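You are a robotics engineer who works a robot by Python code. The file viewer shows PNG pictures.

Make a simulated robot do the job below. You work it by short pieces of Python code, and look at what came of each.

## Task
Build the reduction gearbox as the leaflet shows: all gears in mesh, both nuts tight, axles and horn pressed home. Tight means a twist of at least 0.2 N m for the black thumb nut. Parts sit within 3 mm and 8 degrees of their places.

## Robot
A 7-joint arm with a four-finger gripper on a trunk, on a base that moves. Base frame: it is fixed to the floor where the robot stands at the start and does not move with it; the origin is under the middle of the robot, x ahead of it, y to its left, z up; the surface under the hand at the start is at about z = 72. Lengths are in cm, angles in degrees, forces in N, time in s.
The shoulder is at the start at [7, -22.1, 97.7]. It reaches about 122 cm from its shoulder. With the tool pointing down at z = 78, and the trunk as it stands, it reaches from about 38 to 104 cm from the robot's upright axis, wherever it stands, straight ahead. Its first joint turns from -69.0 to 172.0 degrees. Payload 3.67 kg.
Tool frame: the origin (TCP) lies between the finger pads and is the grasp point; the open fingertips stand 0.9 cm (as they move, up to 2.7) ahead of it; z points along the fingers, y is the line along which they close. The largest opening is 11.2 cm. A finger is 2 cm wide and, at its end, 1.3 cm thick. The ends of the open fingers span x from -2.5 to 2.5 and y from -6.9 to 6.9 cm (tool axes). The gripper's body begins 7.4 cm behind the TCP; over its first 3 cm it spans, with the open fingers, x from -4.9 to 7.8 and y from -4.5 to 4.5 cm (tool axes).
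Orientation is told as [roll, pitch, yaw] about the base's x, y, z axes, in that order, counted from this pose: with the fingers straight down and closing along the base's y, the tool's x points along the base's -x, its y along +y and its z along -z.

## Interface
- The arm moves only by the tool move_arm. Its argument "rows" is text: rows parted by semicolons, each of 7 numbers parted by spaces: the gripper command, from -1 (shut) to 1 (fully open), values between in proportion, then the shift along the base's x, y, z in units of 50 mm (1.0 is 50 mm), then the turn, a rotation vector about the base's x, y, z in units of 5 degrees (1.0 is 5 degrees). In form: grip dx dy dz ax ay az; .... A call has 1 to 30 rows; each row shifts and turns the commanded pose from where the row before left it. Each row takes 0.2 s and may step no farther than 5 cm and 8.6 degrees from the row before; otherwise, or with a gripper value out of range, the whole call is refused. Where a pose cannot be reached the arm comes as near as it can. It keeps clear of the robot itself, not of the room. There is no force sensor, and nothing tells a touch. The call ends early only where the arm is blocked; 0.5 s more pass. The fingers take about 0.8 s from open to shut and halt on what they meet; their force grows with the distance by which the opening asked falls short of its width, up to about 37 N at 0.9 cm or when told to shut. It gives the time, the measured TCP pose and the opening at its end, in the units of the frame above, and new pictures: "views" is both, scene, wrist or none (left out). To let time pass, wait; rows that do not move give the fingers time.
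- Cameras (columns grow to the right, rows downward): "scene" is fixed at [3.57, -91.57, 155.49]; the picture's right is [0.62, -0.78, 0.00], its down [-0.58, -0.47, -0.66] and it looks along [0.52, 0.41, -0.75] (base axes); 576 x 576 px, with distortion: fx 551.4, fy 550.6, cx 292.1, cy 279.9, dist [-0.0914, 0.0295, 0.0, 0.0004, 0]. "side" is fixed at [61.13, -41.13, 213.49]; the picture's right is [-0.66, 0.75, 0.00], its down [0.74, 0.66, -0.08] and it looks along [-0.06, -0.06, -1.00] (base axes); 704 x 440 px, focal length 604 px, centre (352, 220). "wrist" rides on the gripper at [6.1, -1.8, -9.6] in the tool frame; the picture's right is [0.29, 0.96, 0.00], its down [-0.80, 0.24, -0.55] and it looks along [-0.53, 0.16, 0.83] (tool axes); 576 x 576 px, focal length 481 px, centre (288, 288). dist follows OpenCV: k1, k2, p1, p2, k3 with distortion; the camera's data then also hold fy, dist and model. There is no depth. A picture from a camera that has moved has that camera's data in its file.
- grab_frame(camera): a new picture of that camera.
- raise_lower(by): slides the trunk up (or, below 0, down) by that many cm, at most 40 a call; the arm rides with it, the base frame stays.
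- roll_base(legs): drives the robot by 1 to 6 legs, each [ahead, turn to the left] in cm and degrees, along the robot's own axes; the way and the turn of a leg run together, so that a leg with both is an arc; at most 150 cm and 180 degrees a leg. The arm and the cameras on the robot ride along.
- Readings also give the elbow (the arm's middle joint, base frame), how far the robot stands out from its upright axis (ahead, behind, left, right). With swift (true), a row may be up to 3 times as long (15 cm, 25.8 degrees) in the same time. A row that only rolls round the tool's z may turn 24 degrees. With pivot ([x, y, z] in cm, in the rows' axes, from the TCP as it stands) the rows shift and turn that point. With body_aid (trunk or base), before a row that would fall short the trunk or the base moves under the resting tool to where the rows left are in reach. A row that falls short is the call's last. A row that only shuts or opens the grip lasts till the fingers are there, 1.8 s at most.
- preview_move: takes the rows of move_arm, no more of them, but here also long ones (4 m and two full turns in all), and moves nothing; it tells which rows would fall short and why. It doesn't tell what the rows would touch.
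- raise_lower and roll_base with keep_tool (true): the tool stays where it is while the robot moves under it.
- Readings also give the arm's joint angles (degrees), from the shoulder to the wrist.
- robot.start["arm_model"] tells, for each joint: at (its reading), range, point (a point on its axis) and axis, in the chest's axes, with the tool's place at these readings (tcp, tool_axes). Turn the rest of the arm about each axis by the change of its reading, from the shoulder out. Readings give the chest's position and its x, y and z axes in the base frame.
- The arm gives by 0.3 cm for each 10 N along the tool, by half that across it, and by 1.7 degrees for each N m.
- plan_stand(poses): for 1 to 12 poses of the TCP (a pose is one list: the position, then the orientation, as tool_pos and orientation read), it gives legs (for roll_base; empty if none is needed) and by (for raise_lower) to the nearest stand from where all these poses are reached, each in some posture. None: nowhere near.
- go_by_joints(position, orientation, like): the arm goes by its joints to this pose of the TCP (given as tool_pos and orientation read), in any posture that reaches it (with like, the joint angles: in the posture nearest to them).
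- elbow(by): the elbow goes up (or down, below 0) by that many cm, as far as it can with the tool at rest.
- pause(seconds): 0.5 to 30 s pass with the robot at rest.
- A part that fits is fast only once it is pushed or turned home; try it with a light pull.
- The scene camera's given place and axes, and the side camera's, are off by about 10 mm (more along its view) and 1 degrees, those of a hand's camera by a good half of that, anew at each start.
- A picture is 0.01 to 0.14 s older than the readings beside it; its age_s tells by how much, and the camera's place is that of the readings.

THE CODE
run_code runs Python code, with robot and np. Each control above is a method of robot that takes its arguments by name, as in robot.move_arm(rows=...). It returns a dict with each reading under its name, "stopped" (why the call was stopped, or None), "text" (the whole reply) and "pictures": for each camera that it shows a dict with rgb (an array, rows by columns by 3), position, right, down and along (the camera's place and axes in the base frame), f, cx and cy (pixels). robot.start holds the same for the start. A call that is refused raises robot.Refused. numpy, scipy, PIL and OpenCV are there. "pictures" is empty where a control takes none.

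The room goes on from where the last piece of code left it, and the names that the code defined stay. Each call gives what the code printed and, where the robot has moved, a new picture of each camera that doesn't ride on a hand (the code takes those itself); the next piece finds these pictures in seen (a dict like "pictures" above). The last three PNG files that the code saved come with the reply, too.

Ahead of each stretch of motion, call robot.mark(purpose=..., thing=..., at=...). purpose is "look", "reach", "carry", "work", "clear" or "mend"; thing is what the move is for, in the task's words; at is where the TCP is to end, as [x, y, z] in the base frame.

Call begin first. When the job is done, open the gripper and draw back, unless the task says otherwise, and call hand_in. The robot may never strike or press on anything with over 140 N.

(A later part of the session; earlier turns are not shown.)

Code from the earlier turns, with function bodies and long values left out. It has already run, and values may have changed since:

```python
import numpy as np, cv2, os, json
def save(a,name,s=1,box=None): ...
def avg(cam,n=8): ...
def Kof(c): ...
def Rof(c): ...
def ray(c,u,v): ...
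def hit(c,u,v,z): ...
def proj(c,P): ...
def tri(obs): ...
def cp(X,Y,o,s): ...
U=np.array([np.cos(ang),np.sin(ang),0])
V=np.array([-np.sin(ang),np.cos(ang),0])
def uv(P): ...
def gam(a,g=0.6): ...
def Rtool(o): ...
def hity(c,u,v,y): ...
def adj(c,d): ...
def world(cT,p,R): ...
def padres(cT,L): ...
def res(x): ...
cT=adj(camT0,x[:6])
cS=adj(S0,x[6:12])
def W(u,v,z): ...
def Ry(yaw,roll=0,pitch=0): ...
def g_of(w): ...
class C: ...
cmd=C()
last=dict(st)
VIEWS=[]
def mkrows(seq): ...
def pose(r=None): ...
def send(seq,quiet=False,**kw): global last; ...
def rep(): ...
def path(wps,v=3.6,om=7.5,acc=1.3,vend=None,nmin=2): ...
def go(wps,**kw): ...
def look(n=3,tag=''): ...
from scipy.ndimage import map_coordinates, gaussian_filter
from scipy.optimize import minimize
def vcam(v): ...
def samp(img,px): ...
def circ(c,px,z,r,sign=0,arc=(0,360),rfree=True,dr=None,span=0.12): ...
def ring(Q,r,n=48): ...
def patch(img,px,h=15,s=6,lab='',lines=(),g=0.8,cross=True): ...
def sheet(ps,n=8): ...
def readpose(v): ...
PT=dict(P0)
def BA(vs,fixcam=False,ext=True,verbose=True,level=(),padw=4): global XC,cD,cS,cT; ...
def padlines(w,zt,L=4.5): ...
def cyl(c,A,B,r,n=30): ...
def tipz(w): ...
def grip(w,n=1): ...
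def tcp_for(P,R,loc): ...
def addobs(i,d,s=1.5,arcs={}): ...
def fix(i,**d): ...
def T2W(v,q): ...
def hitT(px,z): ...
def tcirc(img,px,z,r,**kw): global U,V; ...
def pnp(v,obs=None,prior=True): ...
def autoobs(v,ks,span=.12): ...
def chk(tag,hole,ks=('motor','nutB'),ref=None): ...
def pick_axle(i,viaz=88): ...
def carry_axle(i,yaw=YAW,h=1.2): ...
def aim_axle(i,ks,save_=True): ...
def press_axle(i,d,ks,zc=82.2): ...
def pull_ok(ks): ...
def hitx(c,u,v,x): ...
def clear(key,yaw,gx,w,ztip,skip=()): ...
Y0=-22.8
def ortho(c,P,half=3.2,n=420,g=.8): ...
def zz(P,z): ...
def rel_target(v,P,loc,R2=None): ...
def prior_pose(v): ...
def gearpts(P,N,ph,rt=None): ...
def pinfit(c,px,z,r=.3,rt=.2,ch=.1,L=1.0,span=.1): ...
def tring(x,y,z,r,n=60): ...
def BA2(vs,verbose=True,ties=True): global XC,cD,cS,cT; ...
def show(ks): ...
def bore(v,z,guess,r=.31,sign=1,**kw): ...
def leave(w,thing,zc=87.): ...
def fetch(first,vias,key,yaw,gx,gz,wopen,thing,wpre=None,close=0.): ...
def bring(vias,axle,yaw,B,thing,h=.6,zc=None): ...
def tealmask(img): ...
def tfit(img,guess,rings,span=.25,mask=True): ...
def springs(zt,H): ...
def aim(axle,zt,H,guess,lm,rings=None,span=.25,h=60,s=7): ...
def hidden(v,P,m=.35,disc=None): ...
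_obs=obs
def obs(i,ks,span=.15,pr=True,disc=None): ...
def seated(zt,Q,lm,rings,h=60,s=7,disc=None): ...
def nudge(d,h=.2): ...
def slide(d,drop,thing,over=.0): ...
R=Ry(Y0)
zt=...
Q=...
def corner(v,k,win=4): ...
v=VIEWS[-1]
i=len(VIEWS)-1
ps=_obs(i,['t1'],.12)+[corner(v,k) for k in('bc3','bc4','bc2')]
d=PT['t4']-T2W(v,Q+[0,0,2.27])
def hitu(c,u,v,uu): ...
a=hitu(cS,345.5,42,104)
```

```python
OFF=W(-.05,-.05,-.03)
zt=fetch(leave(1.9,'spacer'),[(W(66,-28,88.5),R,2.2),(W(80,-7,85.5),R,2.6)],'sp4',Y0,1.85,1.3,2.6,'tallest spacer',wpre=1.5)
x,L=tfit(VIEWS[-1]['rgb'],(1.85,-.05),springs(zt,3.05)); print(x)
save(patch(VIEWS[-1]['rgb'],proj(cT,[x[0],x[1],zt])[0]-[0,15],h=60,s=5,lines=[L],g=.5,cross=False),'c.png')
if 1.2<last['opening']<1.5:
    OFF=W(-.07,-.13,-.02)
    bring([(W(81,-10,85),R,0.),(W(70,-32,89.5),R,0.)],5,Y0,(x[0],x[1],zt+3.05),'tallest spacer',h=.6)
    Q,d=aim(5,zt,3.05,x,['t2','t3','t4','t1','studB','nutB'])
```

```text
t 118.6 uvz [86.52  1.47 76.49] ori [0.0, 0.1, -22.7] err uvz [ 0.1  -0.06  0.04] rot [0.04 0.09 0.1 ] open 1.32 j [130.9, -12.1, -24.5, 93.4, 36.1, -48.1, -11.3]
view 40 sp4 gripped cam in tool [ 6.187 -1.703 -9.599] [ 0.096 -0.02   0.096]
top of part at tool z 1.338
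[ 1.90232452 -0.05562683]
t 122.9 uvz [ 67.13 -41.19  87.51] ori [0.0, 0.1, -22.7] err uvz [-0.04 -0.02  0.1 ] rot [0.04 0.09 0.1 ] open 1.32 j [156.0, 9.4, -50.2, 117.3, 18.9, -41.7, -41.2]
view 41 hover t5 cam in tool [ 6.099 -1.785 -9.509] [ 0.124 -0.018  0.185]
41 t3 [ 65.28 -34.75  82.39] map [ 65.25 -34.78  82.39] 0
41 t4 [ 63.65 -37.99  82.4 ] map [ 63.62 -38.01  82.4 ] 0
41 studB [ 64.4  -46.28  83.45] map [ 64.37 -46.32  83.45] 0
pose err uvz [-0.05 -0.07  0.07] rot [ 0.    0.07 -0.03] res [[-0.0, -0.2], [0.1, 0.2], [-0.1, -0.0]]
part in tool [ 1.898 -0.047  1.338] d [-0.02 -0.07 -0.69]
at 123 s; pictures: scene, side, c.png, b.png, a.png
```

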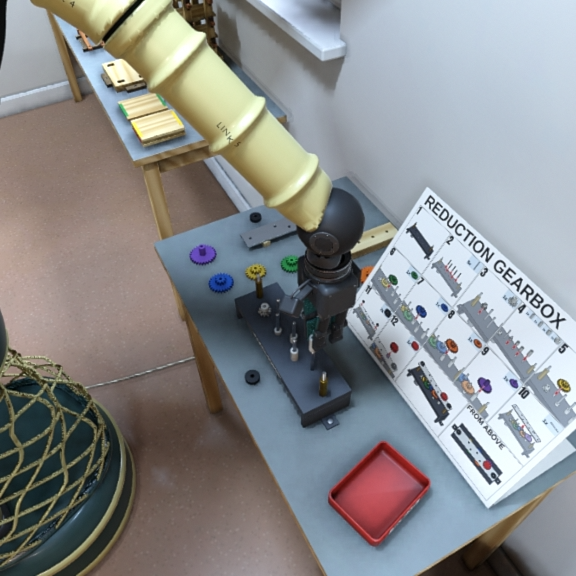

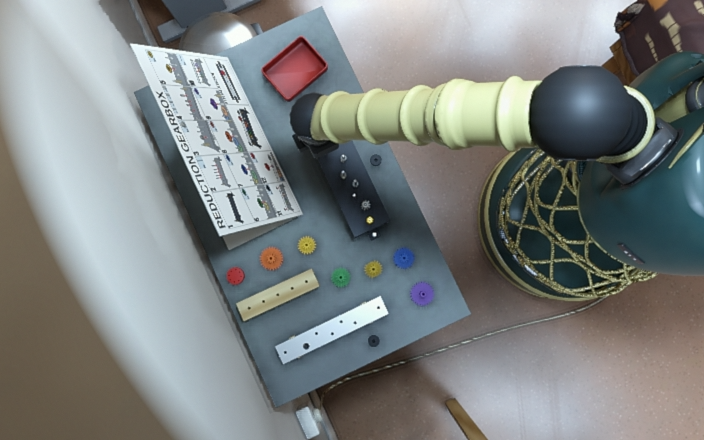

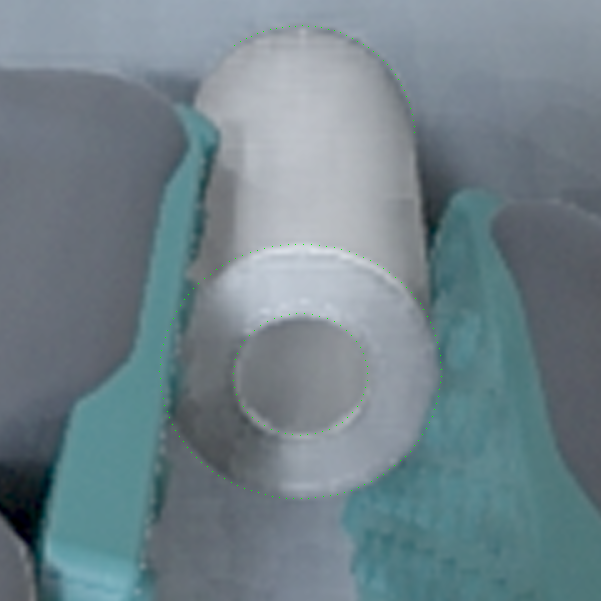

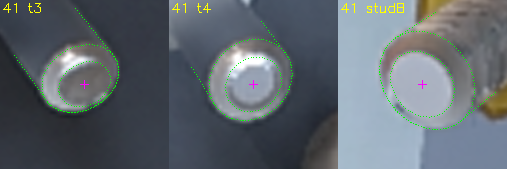

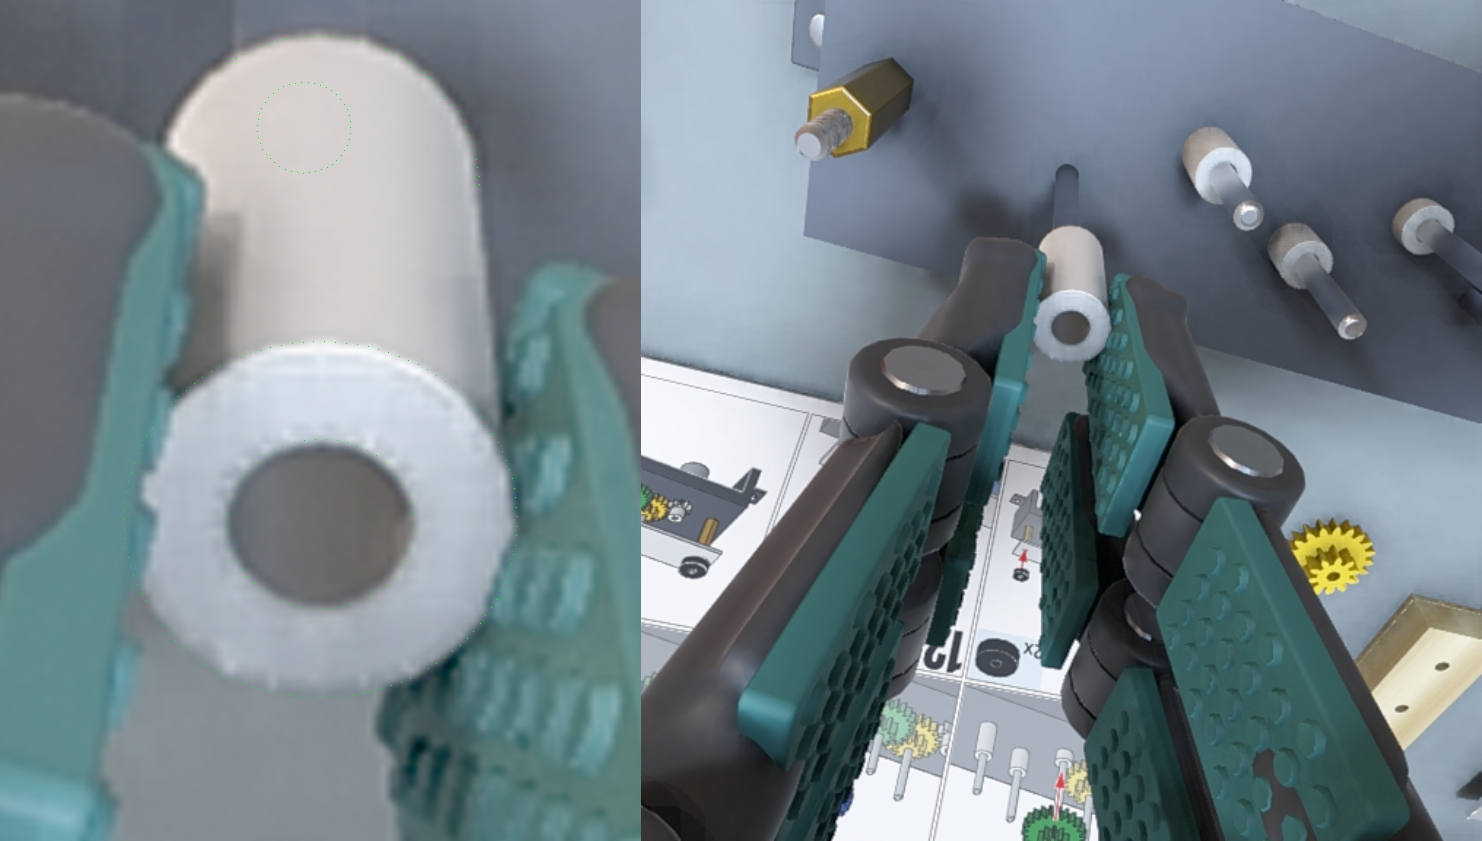

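```python
slide(d*[.8,.8,1],5.25,'tallest spacer')
seated(zt,Q,['t4','t3','studB'],springs(zt,3.05))
def phase(c,P,N,arc=(0,360),draw=True,half=None,n=420,rs=None):
    """angle (deg, from +u toward +v) of a tooth, modulo the pitch"""
    rp=N*.1; I=gaussian_filter(gam(c['rgb'],.7).astype(float),(.5,.5,0))
    th=np.radians(np.arange(arc[0],arc[1],360/N/24)); D=np.outer(np.cos(th),U)+np.outer(np.sin(th),V)
    ref=np.median(samp(I,proj(c,P+(rp-.35)*D)),axis=0); Z=0
    for r in (rs or (rp-.08,rp,rp+.06)):
        px=proj(c,P+r*D); ok=(px>1).all(1)&(px<575).all(1)
        s_=-np.linalg.norm(samp(I,px)-ref,axis=1); s_=np.maximum(s_,np.percentile(s_,45)); s_=(s_-s_[ok].mean())*ok
        Z=Z+np.sum(s_*np.exp(1j*N*th))
    ph=np.degrees(np.angle(Z))/N%(360/N)
    half=half or rp+.7; a=ortho(c,P,half,n,.6)
    for k in range(N):
        t=np.radians(ph+k*360/N); e=np.array([np.cos(t),-np.sin(t)])*n/2/half
        cv2.line(a,tuple(np.round(n/2+e*(rp-.25)).astype(int).tolist()),tuple(np.round(n/2+e*(rp+.2)).astype(int).tolist()),(255,0,255),1)
    cv2.putText(a,f'N{N} {ph:.1f}',(3,14),0,.5,(255,255,0),1)
    return ph,a
ims=[]
for i in(34,38):
    ph,a=phase(vcam(VIEWS[i]),zz(PT['motor'],77.9),10,arc=(150,330)); ims.append(a)
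for k,i,N in(('yel2',5,20),('green',0,22),('blue',27,24),('orange',2,26)):
    ims.append(phase(vcam(VIEWS[i]),zz(PT[k],72.72),N)[1]); ims.append(phase(vcam(VIEWS[i]),PT[k],10)[1])
save(sheet([cv2.resize(a,(380,380)) for a in ims],4),'c.png')
```

```text
t 125.0 uvz [ 67.17 -41.35  81.65] ori [-0.1, 0.1, -22.8] err uvz [ 0.02 -0.13  0.18] rot [-0.05  0.13  0.  ] open 1.32 j [153.1, 13.5, -47.9, 118.5, 19.4, -35.4, -41.7]
view 42 seated cam in tool [ 6.014 -1.8   -9.576] [ 0.105  0.133 -0.017]
42 t4 [ 63.73 -38.11  82.4 ] map [ 63.62 -38.01  82.4 ] 0
42 studB [ 64.44 -46.32  83.45] map [ 64.37 -46.32  83.45] 0
pose err uvz [-0.08 -0.09  0.25] rot [-0.09  0.23  0.05] res [[0.1, -0.1], [-0.0, 0.1]]
in tool [ 1.895 -0.042] top at [ 65.18 -41.36  80.39]
at 125 s; pictures: scene, side, b.png, a.png, c.png
```

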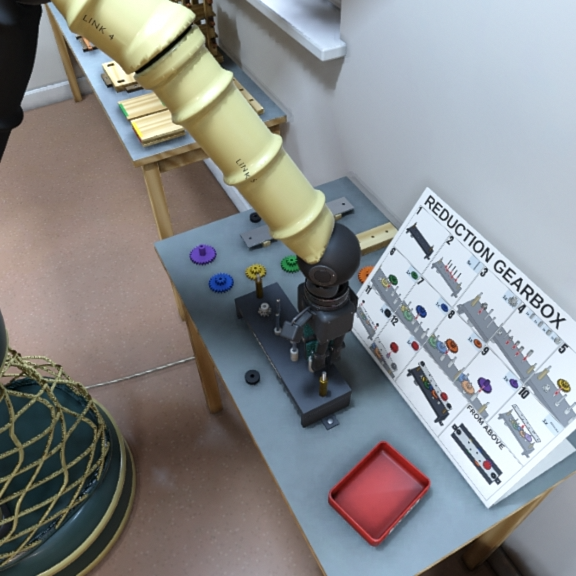

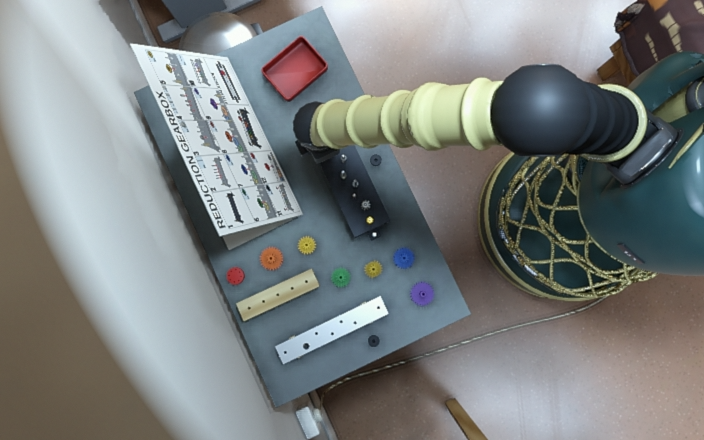

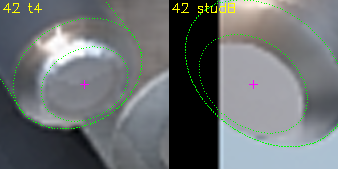

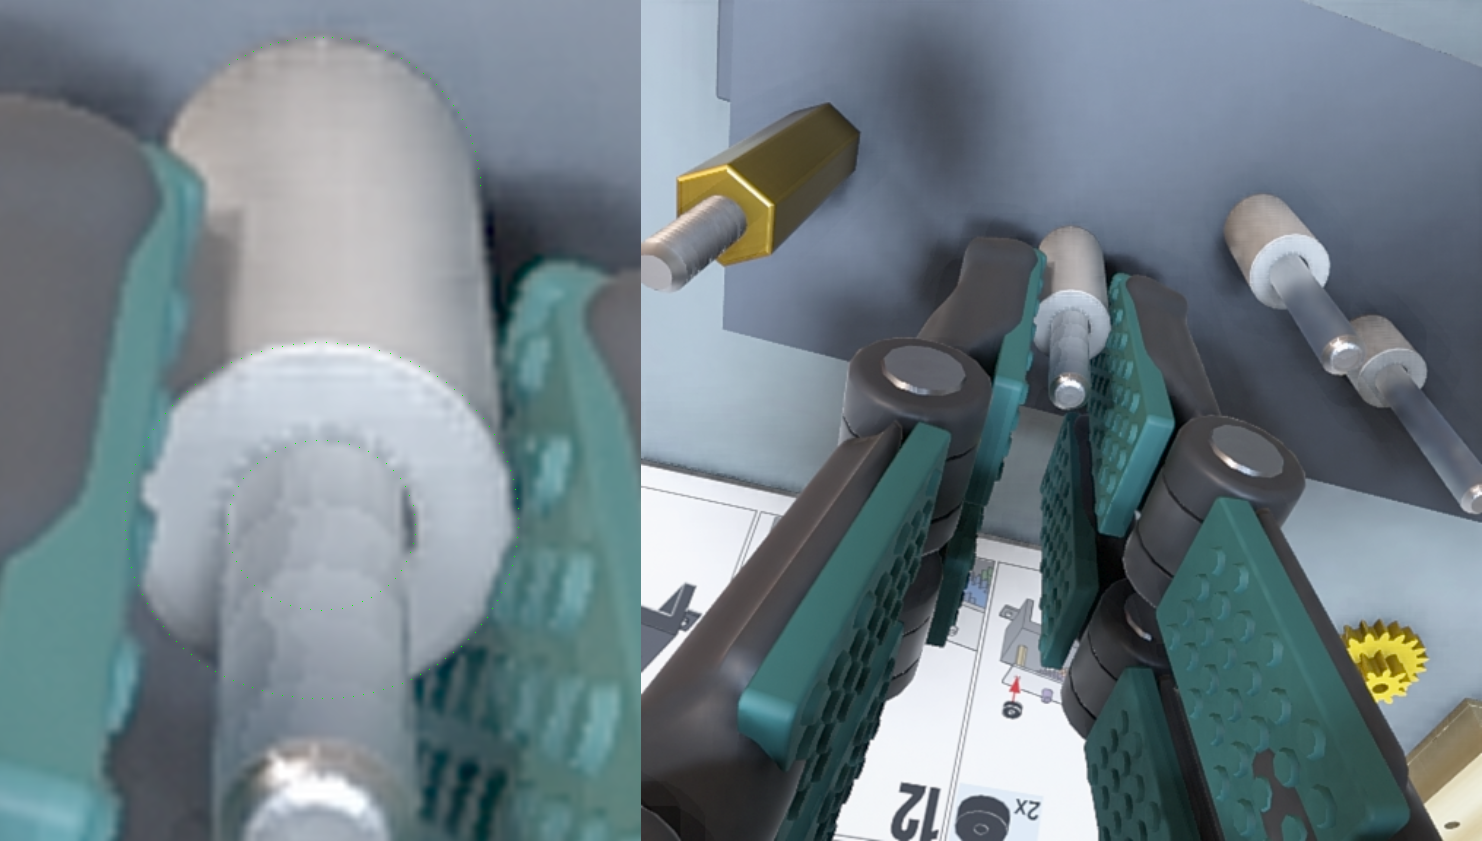

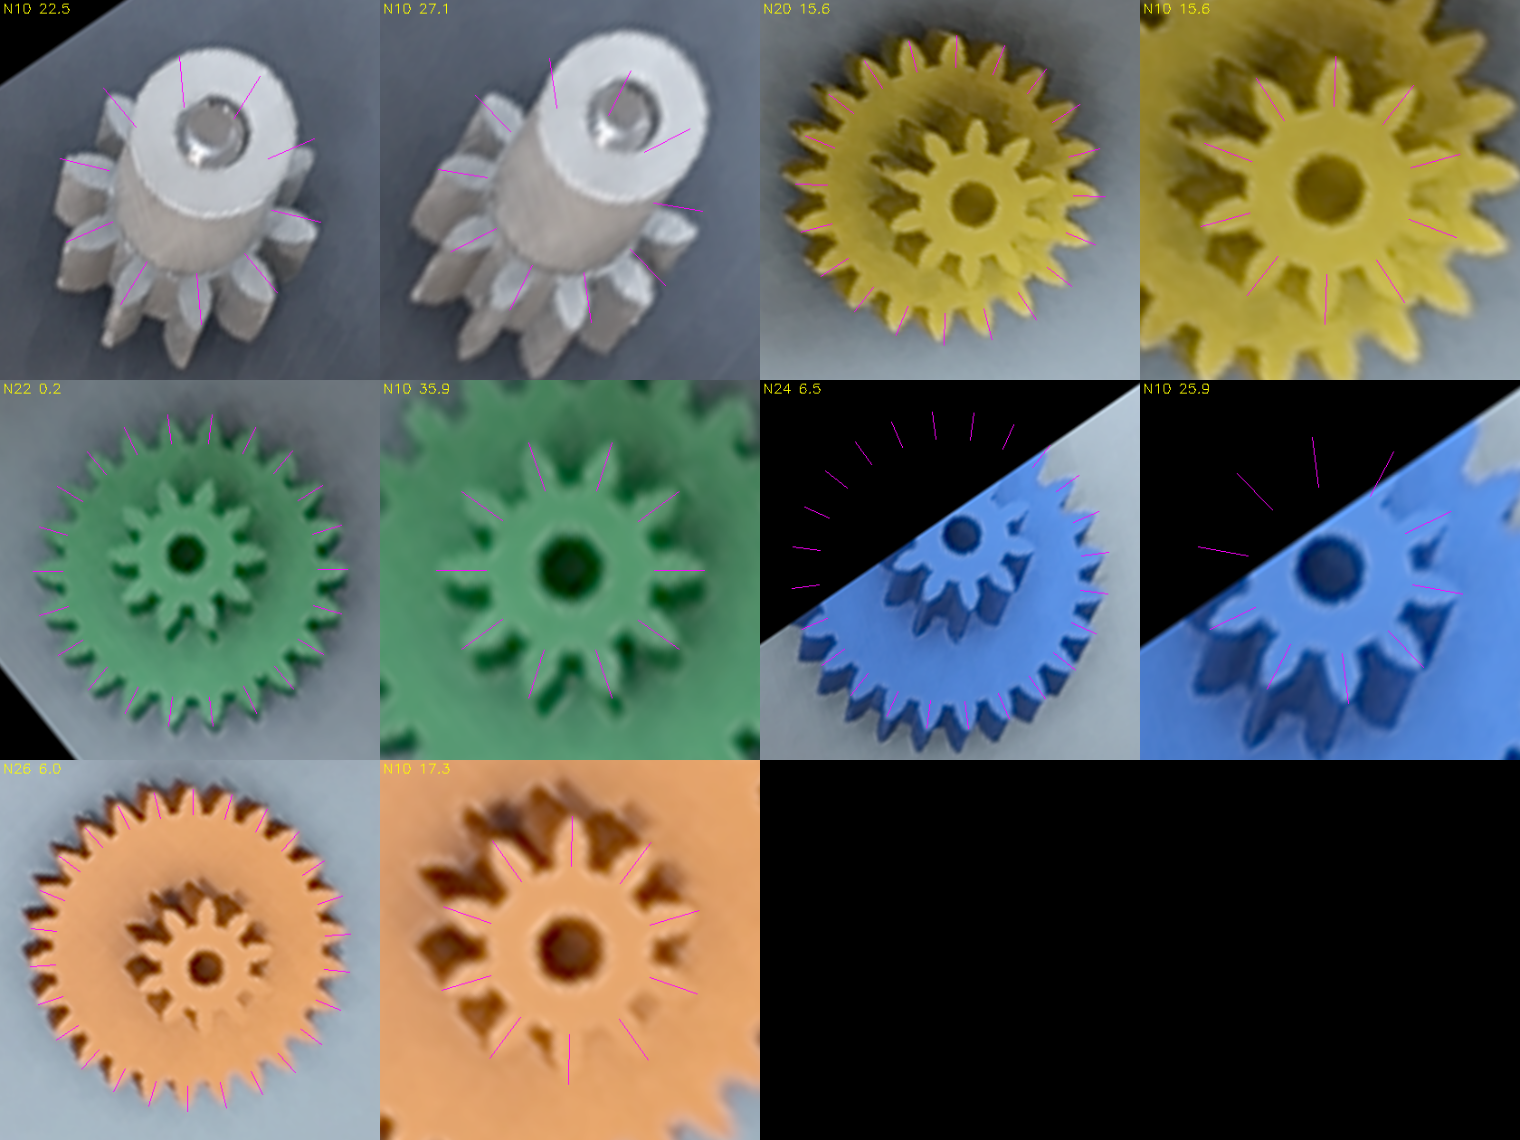

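```python
def yaw_of(theta): return theta-202.8
def gear_outline(N,ph,arc=(0,360)):
    rp=N*.1; rs=np.linspace(rp-.2,rp+.19,6); t=np.interp(rs,[rp-.2,rp-.05,rp+.08,rp+.2],[.11 if N<12 else .16,.125 if N<12 else .135,.095,.025])
    P=[];Nn=[]
    for k in range(N):
        a=ph+k*360/N
        if (a-arc[0])%360>arc[1]-arc[0]: continue
        a=np.radians(a); e=np.array([np.cos(a),np.sin(a)]); f=np.array([-e[1],e[0]]); sl=-np.gradient(t,rs)
        for s_ in(-1,1):
            for r,tt,g in zip(rs,t,sl):
                P.append(e*r+s_*f*tt); n=s_*f+g*e; Nn.append(n/np.linalg.norm(n))
    return np.array(P),np.array(Nn)
def gfit(c,P,N,ph=None,arc=(0,360),span=.08,E=None,mask=True,hide=None):
    """fit centre and phase of a toothed outline in the level plane through P; E: the plane's two axes"""
    E=np.array([U,V]) if E is None else np.array(E,float)
    I=gaussian_filter(gam(c['rgb'],.6).astype(float),(.6,.6,0)); M=tealmask(c['rgb']) if mask else np.zeros((576,576))
    dr=.75*np.linalg.norm(P-c['position'])/c['f']; p0=0 if ph is None else ph
    O,Nn=gear_outline(N,p0,arc)
    def pts(x):
        a=np.radians(x[2]); Rm=np.array([[np.cos(a),-np.sin(a)],[np.sin(a),np.cos(a)]]); return P+(O@Rm.T+x[:2])@E,(Nn@Rm.T)@E
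    def sc_(x):
        X,n=pts(np.array(x)); px=proj(c,X); ok=(samp(M,px)<.01)&(px>1).all(1)&(px<575).all(1)
        g=np.linalg.norm(samp(I,proj(c,X+dr*n))-samp(I,proj(c,X-dr*n)),axis=1); return -np.sum(ok*np.sqrt(g+1))/len(g)
    g=np.linspace(-span,span,5); rng=np.linspace(-180/N,180/N,18,endpoint=False) if ph is None else np.linspace(-40/N,40/N,5)
    b=min(([a,b_,p] for a in g for b_ in g for p in rng),key=sc_)
    x=minimize(sc_,b,method='Nelder-Mead',options=dict(initial_simplex=np.array(b)+np.r_[np.zeros((1,3)),np.diag([.02,.02,10/N])],xatol=2e-3,fatol=1e-4)).x
    return P+x[:2]@E,(p0+x[2])%(360/N),proj(c,pts(x)[0])
ims=[]
for i in(34,35,38):
    c=vcam(VIEWS[i]); Pm,ph,L=gfit(c,zz(PT['motor'],77.85),10,20,arc=(150,345)); print(i,uv(Pm),ph); ims.append(patch(c['rgb'],proj(c,Pm)[0],h=50,s=4,lines=[L],cross=False))
c=vcam(VIEWS[5]); Pm,phy,L=gfit(c,PT['yel2'],10,15.6); print(uv(Pm),phy); ims.append(patch(c['rgb'],proj(c,Pm)[0],h=50,s=4,lines=[L],cross=False))
save(sheet(ims,4),'c.png')
OFF=W(-.03,-.08,-.03)
yw=yaw_of(195.6)
zt=fetch(leave(1.9,'spacer'),[(W(71,-33,87.5),Ry(-18),2.6),(W(79,-24.5,83),Ry(yw),3.4)],'yel2',yw,1.9,2.0,3.4,'yellow gear',wpre=2.5)
v=VIEWS[-1]; ct=dict(cT); ct['rgb']=v['rgb']; EX=[[1,0,0],[0,-1,0]]
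Q,px,L=bore(v,zt,(1.9,-.05),span=.2)
Pw,pw,Lw=gfit(ct,Q+[0,0,.82],20,None,arc=(-60,60),E=EX); print('wheel',Pw.round(3),pw)
save(patch(v['rgb'],np.array(px)-[0,25],h=110,s=4,lines=[L,Lw],g=.6,cross=False),'a.png')
```

```text
34 [ 63.69 -26.53  77.85] 20.212266480297917
35 [ 63.7  -26.53  77.85] 20.04351511626815
38 [ 63.68 -26.53  77.85] 20.341411743502892
[ 79.77 -24.35  73.51] 15.17138678988773
t 129.8 uvz [ 81.69 -23.8   75.53] ori [-0.2, 0.1, -7.3] err uvz [ 0.04 -0.04 -0.01] rot [-0.19  0.12 -0.1 ] open 2.23 j [138.6, 8.3, -29.7, 104.9, 22.4, -36.9, -38.9]
view 43 yel2 gripped cam in tool [ 6.158 -1.758 -9.643] [ 0.109 -0.011  0.14 ]
top of part at tool z 2.022
held part centre in tool [ 1.961 -0.028  2.022] r 0.318
wheel [ 1.993 -0.048  2.842] 17.3404800082526
at 130 s; pictures: scene, side, c.png, a.png
```

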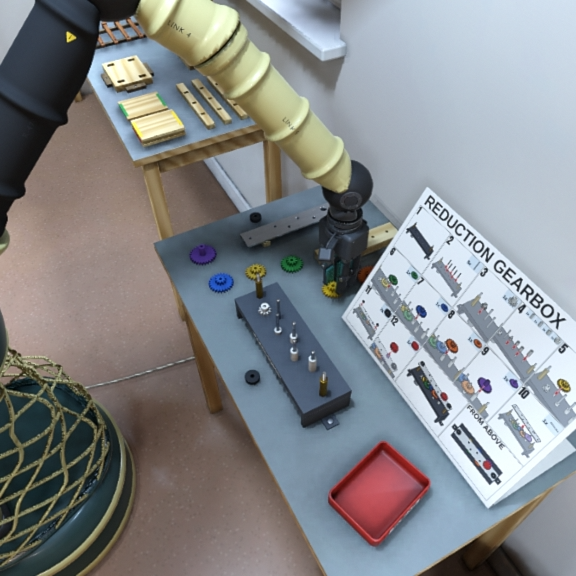

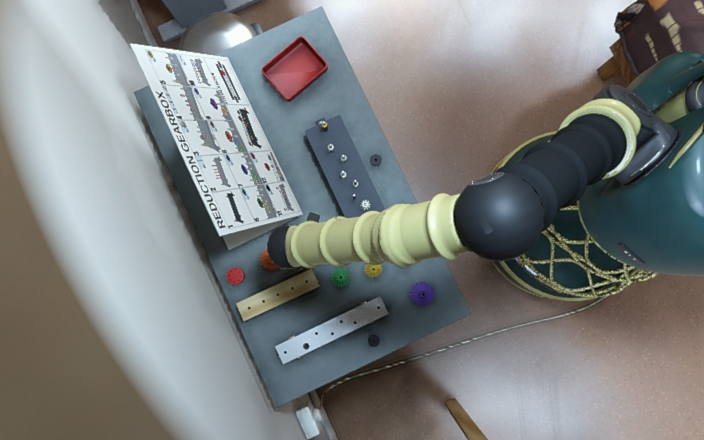

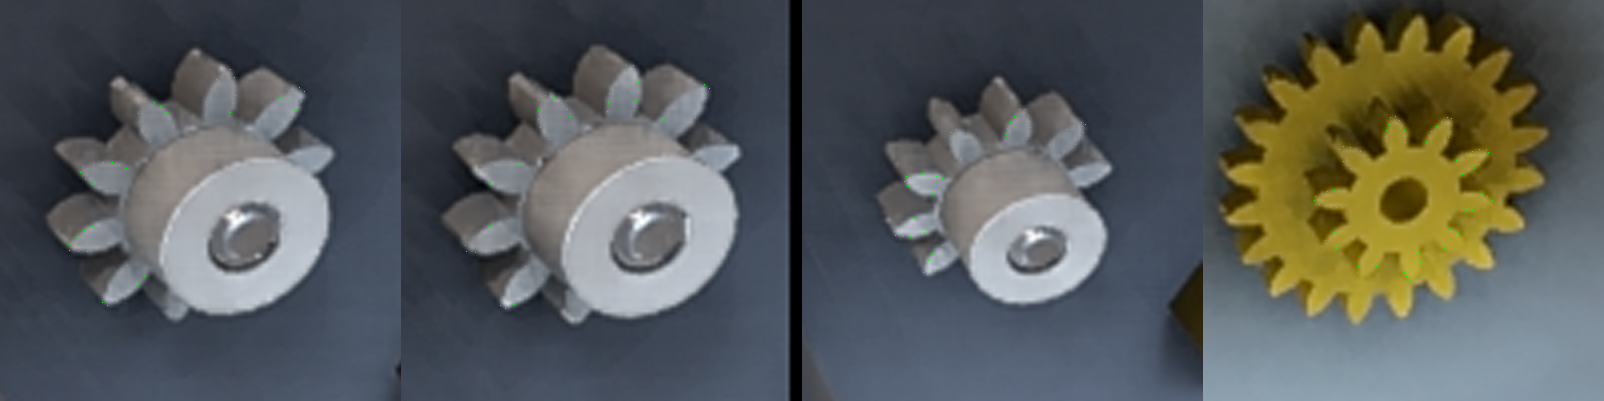

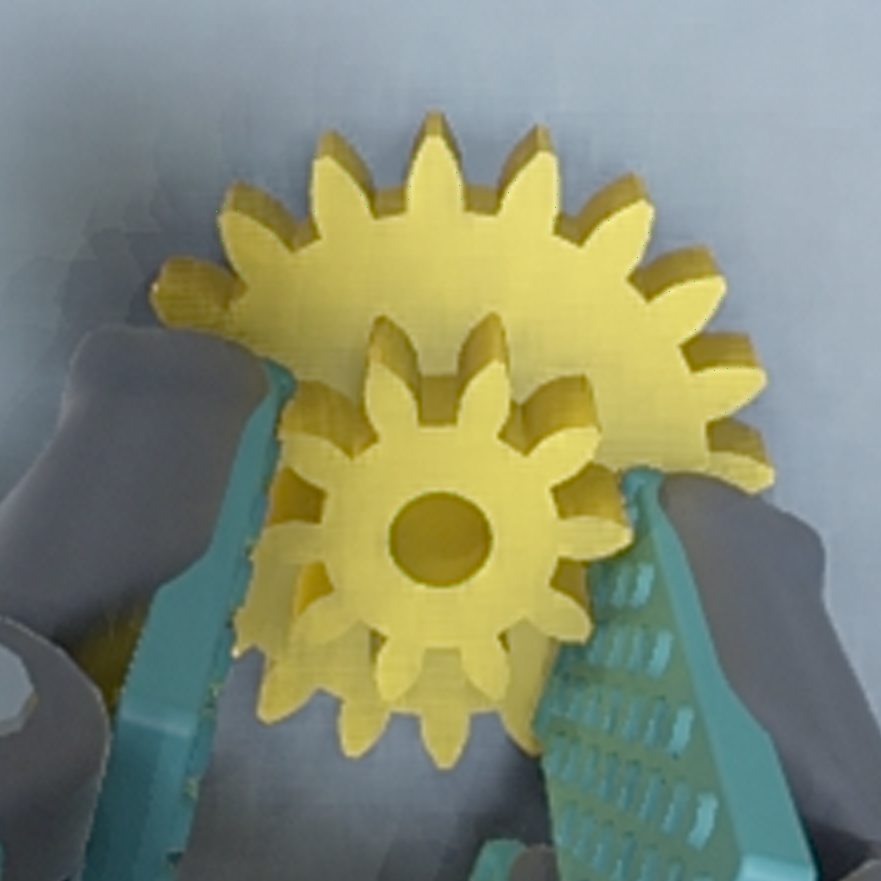

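```python
def mesh_theta(Pp,php,Pw,N,pw,near):
    d=uv(Pw)[:2]-uv(Pp)[:2]; d=np.array([(Pw-Pp)@U,(Pw-Pp)@V]); al=np.degrees(np.arctan2(d[1],d[0])); e=(php-al+18)%36-18; p=360/N
    need=al+180-e*10/N+p/2
    th=need-pw; return th+np.round((near-th)/p)*p
def theta_of(R): return np.degrees(np.arctan2(R[:,0]@V,R[:,0]@U))%360
def aim_gear(axle,N,zt,guess,lm,arc=(-60,60),H=1.6,ph=None,zw=.82,rb=.315):
    v=look(tag=f'hover t{axle}'); i=len(VIEWS)-1
    ps=obs(i,lm,span=.12,disc=[(guess[0],guess[1],zt+zw,N*.1+.2),(guess[0],guess[1],zt+H,N*.1+.2)]); pnp(v)
    Q,px,L=bore(v,zt,guess,r=rb,span=.1); ct=dict(cT); ct['rgb']=v['rgb']
    Pw,pw,Lw=gfit(ct,Q+[0,0,zw],N,ph,arc=arc,E=EX,span=.05); print('wheel',Pw.round(3),round(pw,2))
    d=PT[f't{axle}']-T2W(v,Q+[0,0,H]); print('d',uv(d))
    if ps: save(sheet(ps),'b.png')
    save(np.hstack([patch(v['rgb'],np.array(px)-[0,25],h=105,s=4,lines=[L,Lw],g=.6,cross=False)[:,100:-100],cv2.resize(gam(v,.7),(841,841))]),'a.png')
    return Q,pw,d
th=mesh_theta(PT['motor'],20.2,PT['h1'],20,pw,182); print(th)
OFF=W(-.05,-.08,-.02)
bring([(W(75,-26.3,86),Ry(yaw_of(th+4)),0.)],1,yaw_of(th),(Q[0],Q[1],zt+1.6),'yellow gear',h=.5)
Q,pw,d=aim_gear(1,20,zt,Q[:2],['t2','t3','t4','studA','t5'],ph=pw)
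```

```text
183.17924264212064
t 132.4 uvz [ 67.24 -28.85  86.72] ori [0.1, 0.2, -19.6] err uvz [-0.04 -0.06  0.18] rot [0.16 0.15 0.02] open 2.23 j [155.4, 1.7, -40.1, 122.4, 22.7, -39.8, -36.2]
view 44 hover t1 cam in tool [ 5.948 -1.824 -9.462] [0.101 0.081 0.05 ]
44 t2 [ 63.71 -31.8   82.4 ] map [ 63.67 -31.77  82.4 ] 0
44 t3 [ 65.3  -34.81  82.39] map [ 65.25 -34.78  82.39] 0
44 studA [ 64.58 -22.68  83.44] map [ 64.51 -22.65  83.44] 0
pose err uvz [ 0.   -0.06  0.1 ] rot [0.06 0.12 0.04] res [[-0.0, 0.3], [-0.1, -0.0], [0.1, -0.4]]
held part centre in tool [ 1.961 -0.027  2.022] r 0.317
wheel [ 1.996 -0.057  2.842] 17.05
d [-0.04 -0.02 -0.62]
at 132 s; pictures: scene, side, b.png, a.png
```

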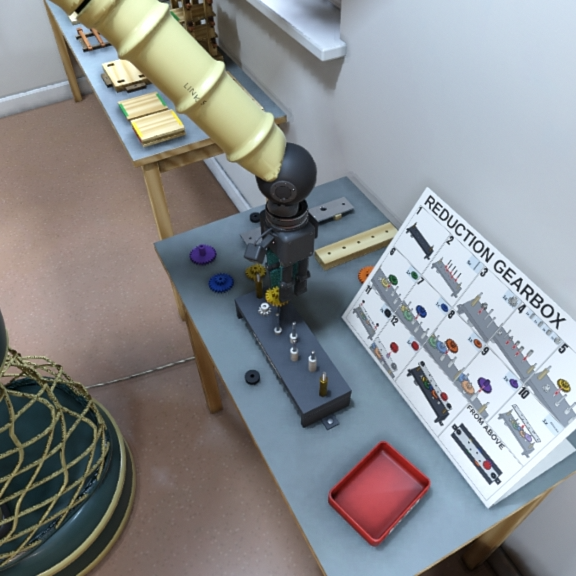

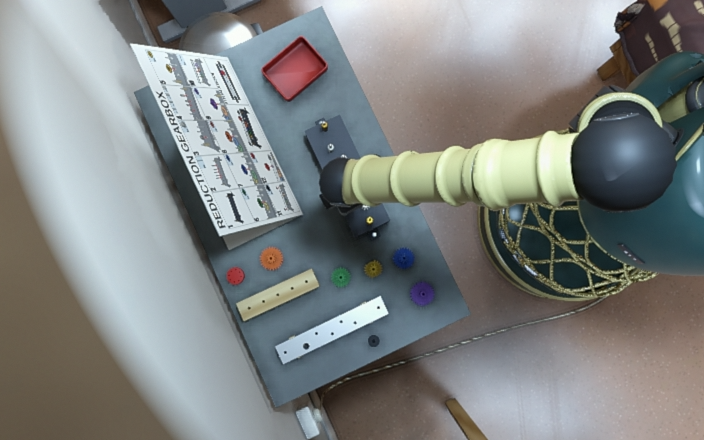

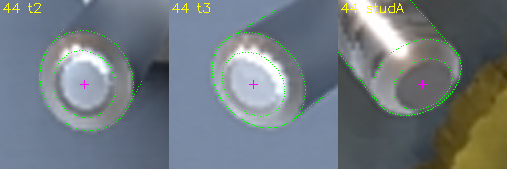

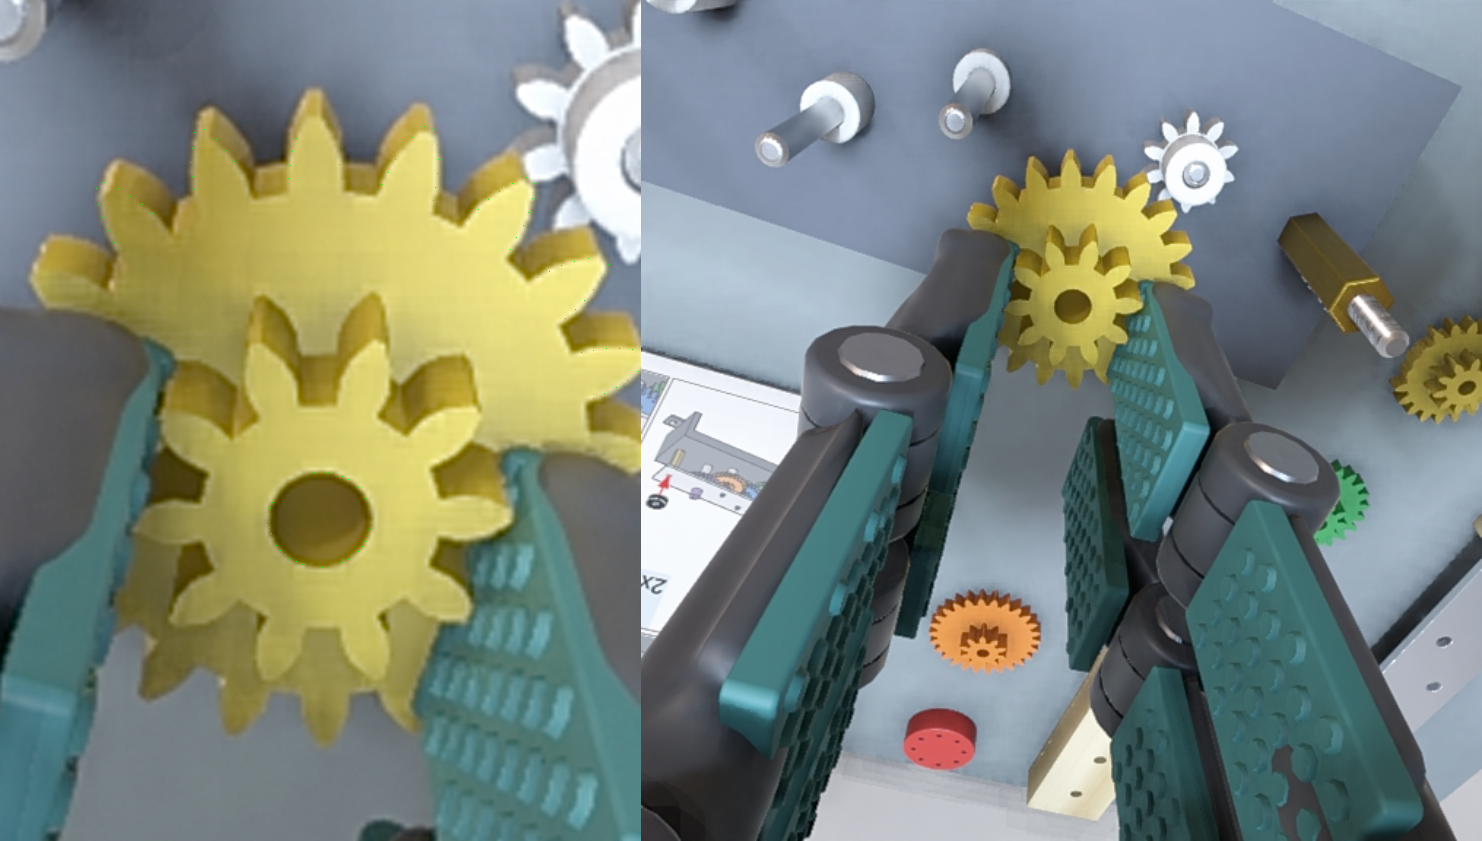

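```python
v=VIEWS[-1]; Pm,php,L=gfit(vcam(v),zz(PT['motor'],77.85),10,20.2,arc=(110,300)); print(uv(Pm),php, 'theta need',mesh_theta(PT['motor'],php,PT['h1'],20,pw,182),'is',theta_of(v['Re']))
slide(d*[.8,.8,1],82.4-77.55,'yellow gear')
def gear_check(tag,zt,Q,lm,N,H=1.6):
    v=look(tag=tag); i=len(VIEWS)-1; ps=obs(i,lm,span=.15,disc=[(Q[0],Q[1],zt+.9,N*.1+.2)])
    if v['obs']: pnp(v,prior=False); save(sheet(ps),'b.png')
    ct=dict(cT); ct['rgb']=v['rgb']; Pw,pw,Lw=gfit(ct,Q+[0,0,.9],N,None,arc=(-60,60),E=EX,span=.05); print('wheel in tool',Pw.round(3),round(pw,2),'gear bottom z',T2W(v,Q+[0,0,H])[2].round(2))
    save(gam(v,.7),'a.png',2)
gear_check('yellow in mesh',zt,Q,['t2','t3','studA'],20)
```

```text
[ 63.73 -26.5   77.85] 20.088156690741428 theta need 183.52751363388631 is 183.21576232549032
t 134.5 uvz [ 67.11 -28.88  81.13] ori [0.0, 0.1, -19.6] err uvz [-0.14 -0.07  0.06] rot [0.03 0.09 0.02] open 2.23 j [151.8, 5.2, -37.9, 123.8, 24.4, -33.1, -37.5]
view 45 yellow in mesh cam in tool [ 5.802 -1.699 -9.61 ] [ 0.086  0.057 -0.006]
45 t2 [ 63.68 -31.75  82.4 ] map [ 63.67 -31.77  82.4 ] 0
pose err uvz [ 0.01 -0.04  0.06] rot [0.   0.13 0.02] res [[-0.0, -0.0]]
wheel in tool [ 1.966 -0.029  2.922] 17.59 gear bottom z 77.52
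at 135 s; pictures: scene, side, b.png, a.png
```

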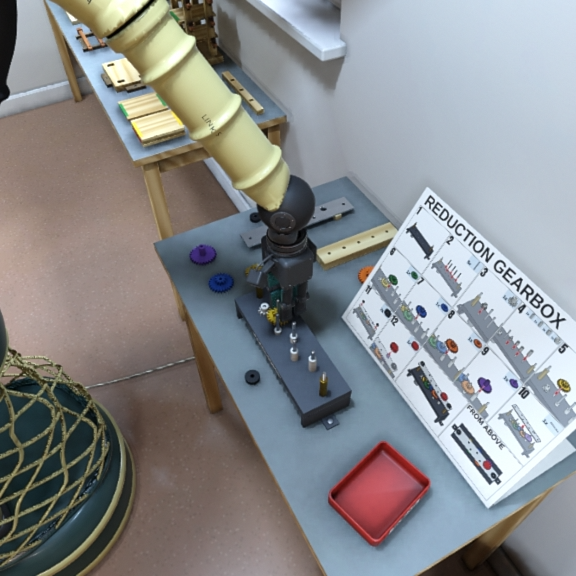

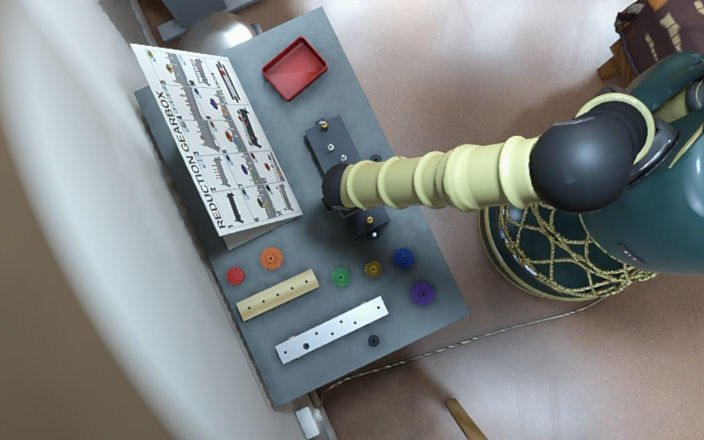

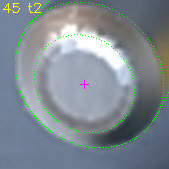

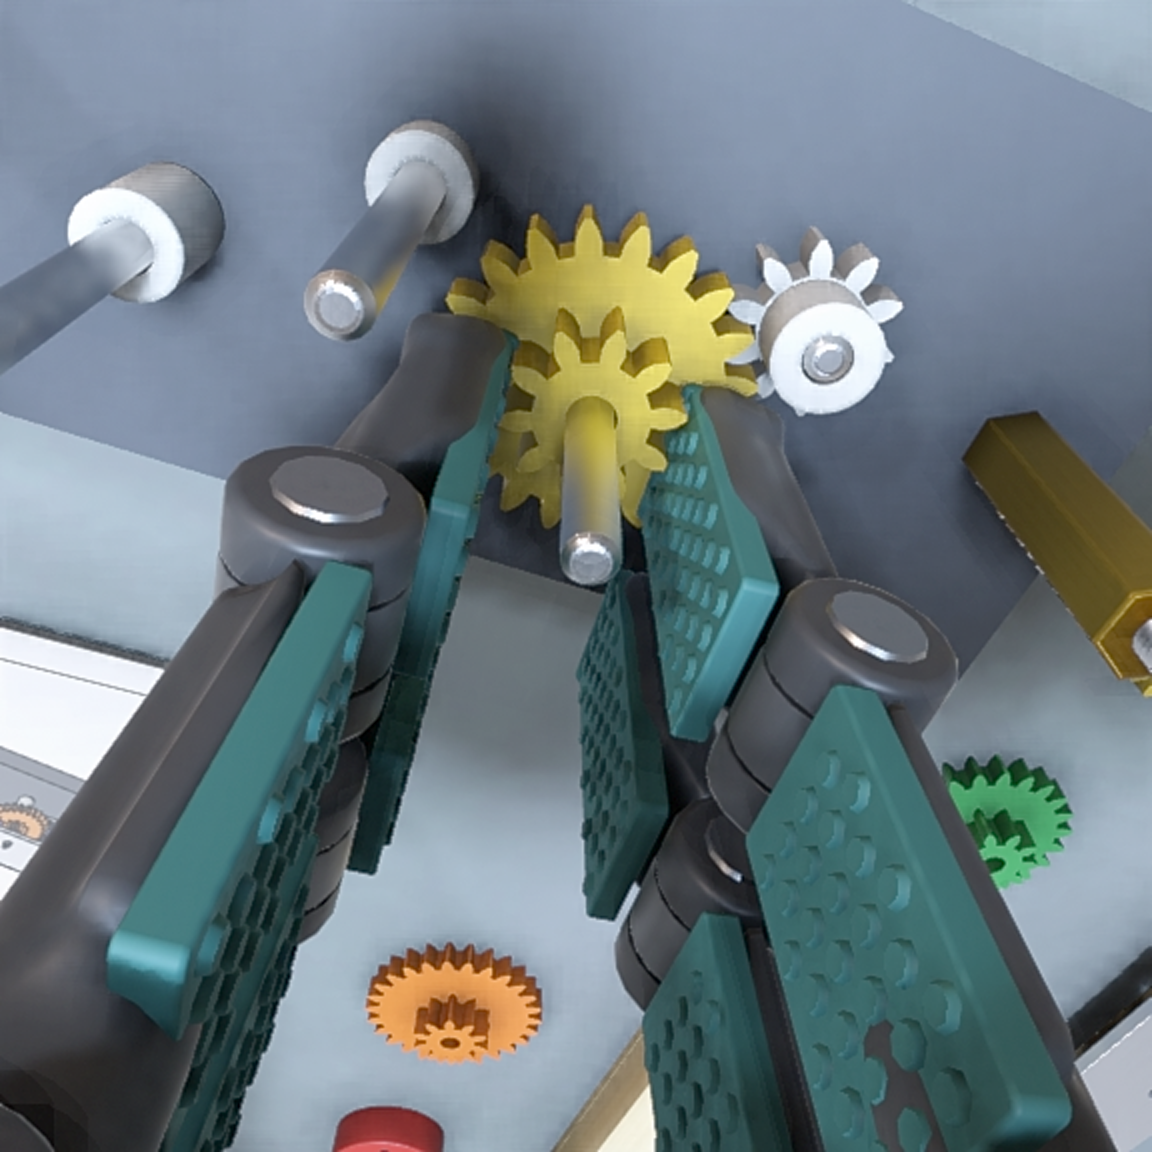

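```python
go([(cmd.p-[0,0,.35],cmd.R.copy(),0.,.3)])
PHP={1:(theta_of(VIEWS[-1]['Re'])-.5)%36}
OFF=W(-.03,-.05,-.03)
zt=fetch(leave(2.8,'yellow gear',86.8),[(W(70,-23,86.5),Ry(-21),3.2)],'green',yaw_of(180),-1.9,2.0,3.4,'green gear',wpre=2.5)
v=VIEWS[-1]; ct=dict(cT); ct['rgb']=v['rgb']
Q,px,L=bore(v,zt,(-1.9,-.05),span=.2)
Pw,pw,Lw=gfit(ct,Q+[0,0,.9],22,None,arc=(-35,35),E=EX,mask=False); print('wheel',Pw.round(3),pw)
Pp,pp,Lp=gfit(ct,Q,10,None,arc=(-60,240),E=EX,mask=False); print('pinion',Pp.round(3),pp)
save(patch(v['rgb'],np.array(px)-[0,25],h=110,s=4,lines=[L,Lw,Lp],g=.6,cross=False),'a.png')
```

```text
t 135.2 uvz [ 67.2  -28.85  80.69] ori [-0.1, 0.2, -19.5] err uvz [-0.05 -0.05 -0.03] rot [-0.03  0.22  0.12] open 2.23 j [151.5, 5.5, -37.7, 123.8, 24.5, -32.6, -37.6]
t 139.9 uvz [ 74.09 -14.15  75.64] ori [-0.1, 0.2, -22.8] err uvz [ 0.13 -0.05  0.09] rot [-0.01  0.22  0.  ] open 2.25 j [141.3, -2.7, -26.0, 116.3, 33.6, -33.6, -25.7]
view 46 green gripped cam in tool [ 6.257 -1.83  -9.565] [ 0.112 -0.001 -0.089]
top of part at tool z 2.053
held part centre in tool [-1.855 -0.037  2.053] r 0.313
wheel [-1.849 -0.063  2.953] 15.813946660867558
pinion [-1.849 -0.037  2.053] 0.17793007799865496
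at 140 s; pictures: scene, side, a.png
```

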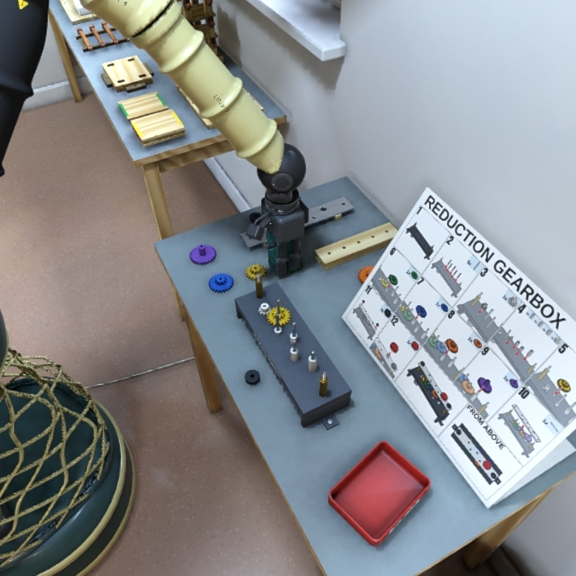

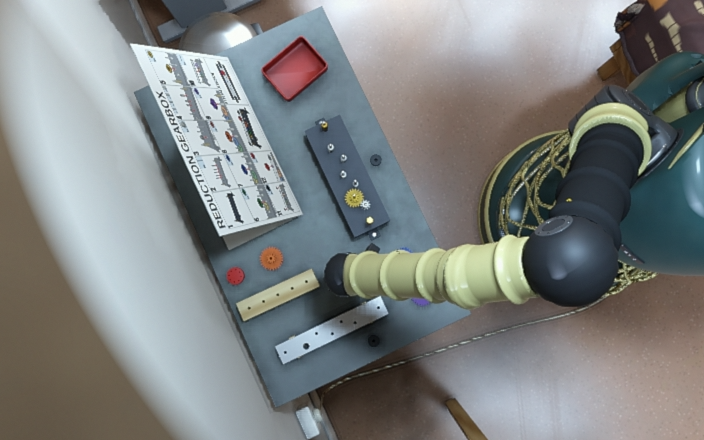

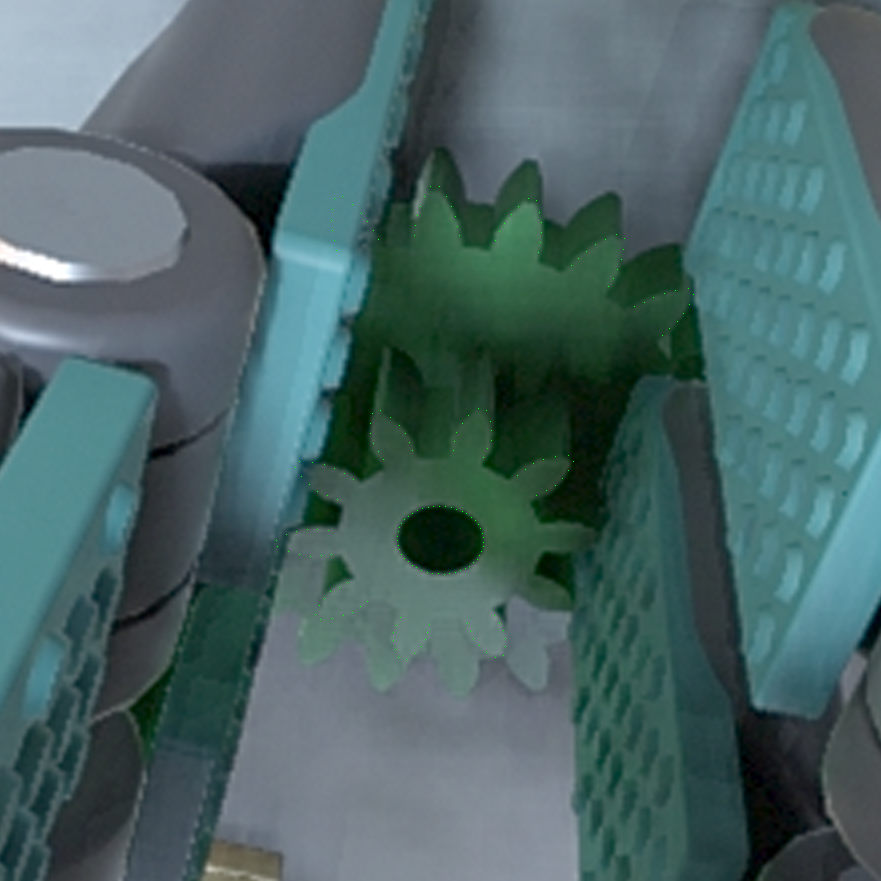

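```python
pw=0.1
def read_prev(axle,N,ztop,lm,Q,zt,Nh,guess):
    v=look(tag='way in'); i=len(VIEWS)-1
    ps=obs(i,lm,span=.15,disc=[(Q[0],Q[1],zt+.9,Nh*.1+.2),(Q[0],Q[1],zt+1.6,Nh*.1+.2)]); pnp(v); c=vcam(v)
    Pp,pp,Lp=gfit(c,zz(PT[f'h{axle}'],ztop),10,guess,mask=False); print('prev pinion',uv(Pp),round(pp,2),'expected',round(guess,2))
    Pw,pw_,Lw=gfit(c,zz(PT[f'h{axle}'],ztop-.9),N,None,mask=False); print('prev wheel',uv(Pw),round(pw_,2))
    if ps: save(sheet(ps),'b.png')
    save(np.hstack([patch(v['rgb'],proj(c,Pp)[0],h=84,s=5,lines=[Lp,Lw],g=.7,cross=False)[:,100:-100],cv2.resize(gam(v,.7),(841,841))]),'c.png')
    return pp
th=mesh_theta(PT['h1'],PHP[1],PT['h2'],22,pw,178); print(th)
R=Ry(yaw_of(th)); p0=cmd.p.copy()
robot.mark(purpose='carry',thing='green gear',at=tcp_for(zz(PT['h2'],78),R,(Q[0],Q[1],zt+1.6)).round(1).tolist())
go([(p0+[0,0,3],cmd.R.copy(),0.,2.5),(W(71.5,-20,86),R,0.),(W(67,-27.8,88),R,0.)])
PHP[1]=read_prev(1,20,78.75,['t1','t2','t3','t4','studA'],Q,zt,22,PHP[1])
```

```text
175.72717186197832
t 142.4 uvz [ 67.07 -28.08  87.93] ori [-0.1, 0.0, -27.0] err uvz [ 0.07 -0.28 -0.07] rot [-0.09  0.05  0.07] open 2.25 j [155.3, -1.1, -41.0, 122.8, 25.5, -41.5, -30.7]
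view 47 way in cam in tool [ 6.194 -1.826 -9.607] [ 0.093 -0.026  0.042]
47 t2 [ 63.54 -31.73  82.4 ] map [ 63.67 -31.77  82.4 ] 0
47 t3 [ 65.22 -34.79  82.39] map [ 65.25 -34.78  82.39] 0
47 studA [ 64.51 -22.72  83.44] map [ 64.51 -22.65  83.44] 0
pose err uvz [ 0.04 -0.27  0.01] rot [-0.07  0.03  0.1 ] res [[-2.4, 3.8], [0.1, -0.1], [0.3, -0.3]]
prev pinion [ 65.25 -29.    78.75] 2.63 expected 2.7
prev wheel [ 65.25 -28.99  77.85] 2.69
at 142 s; pictures: scene, side, b.png, c.png
```

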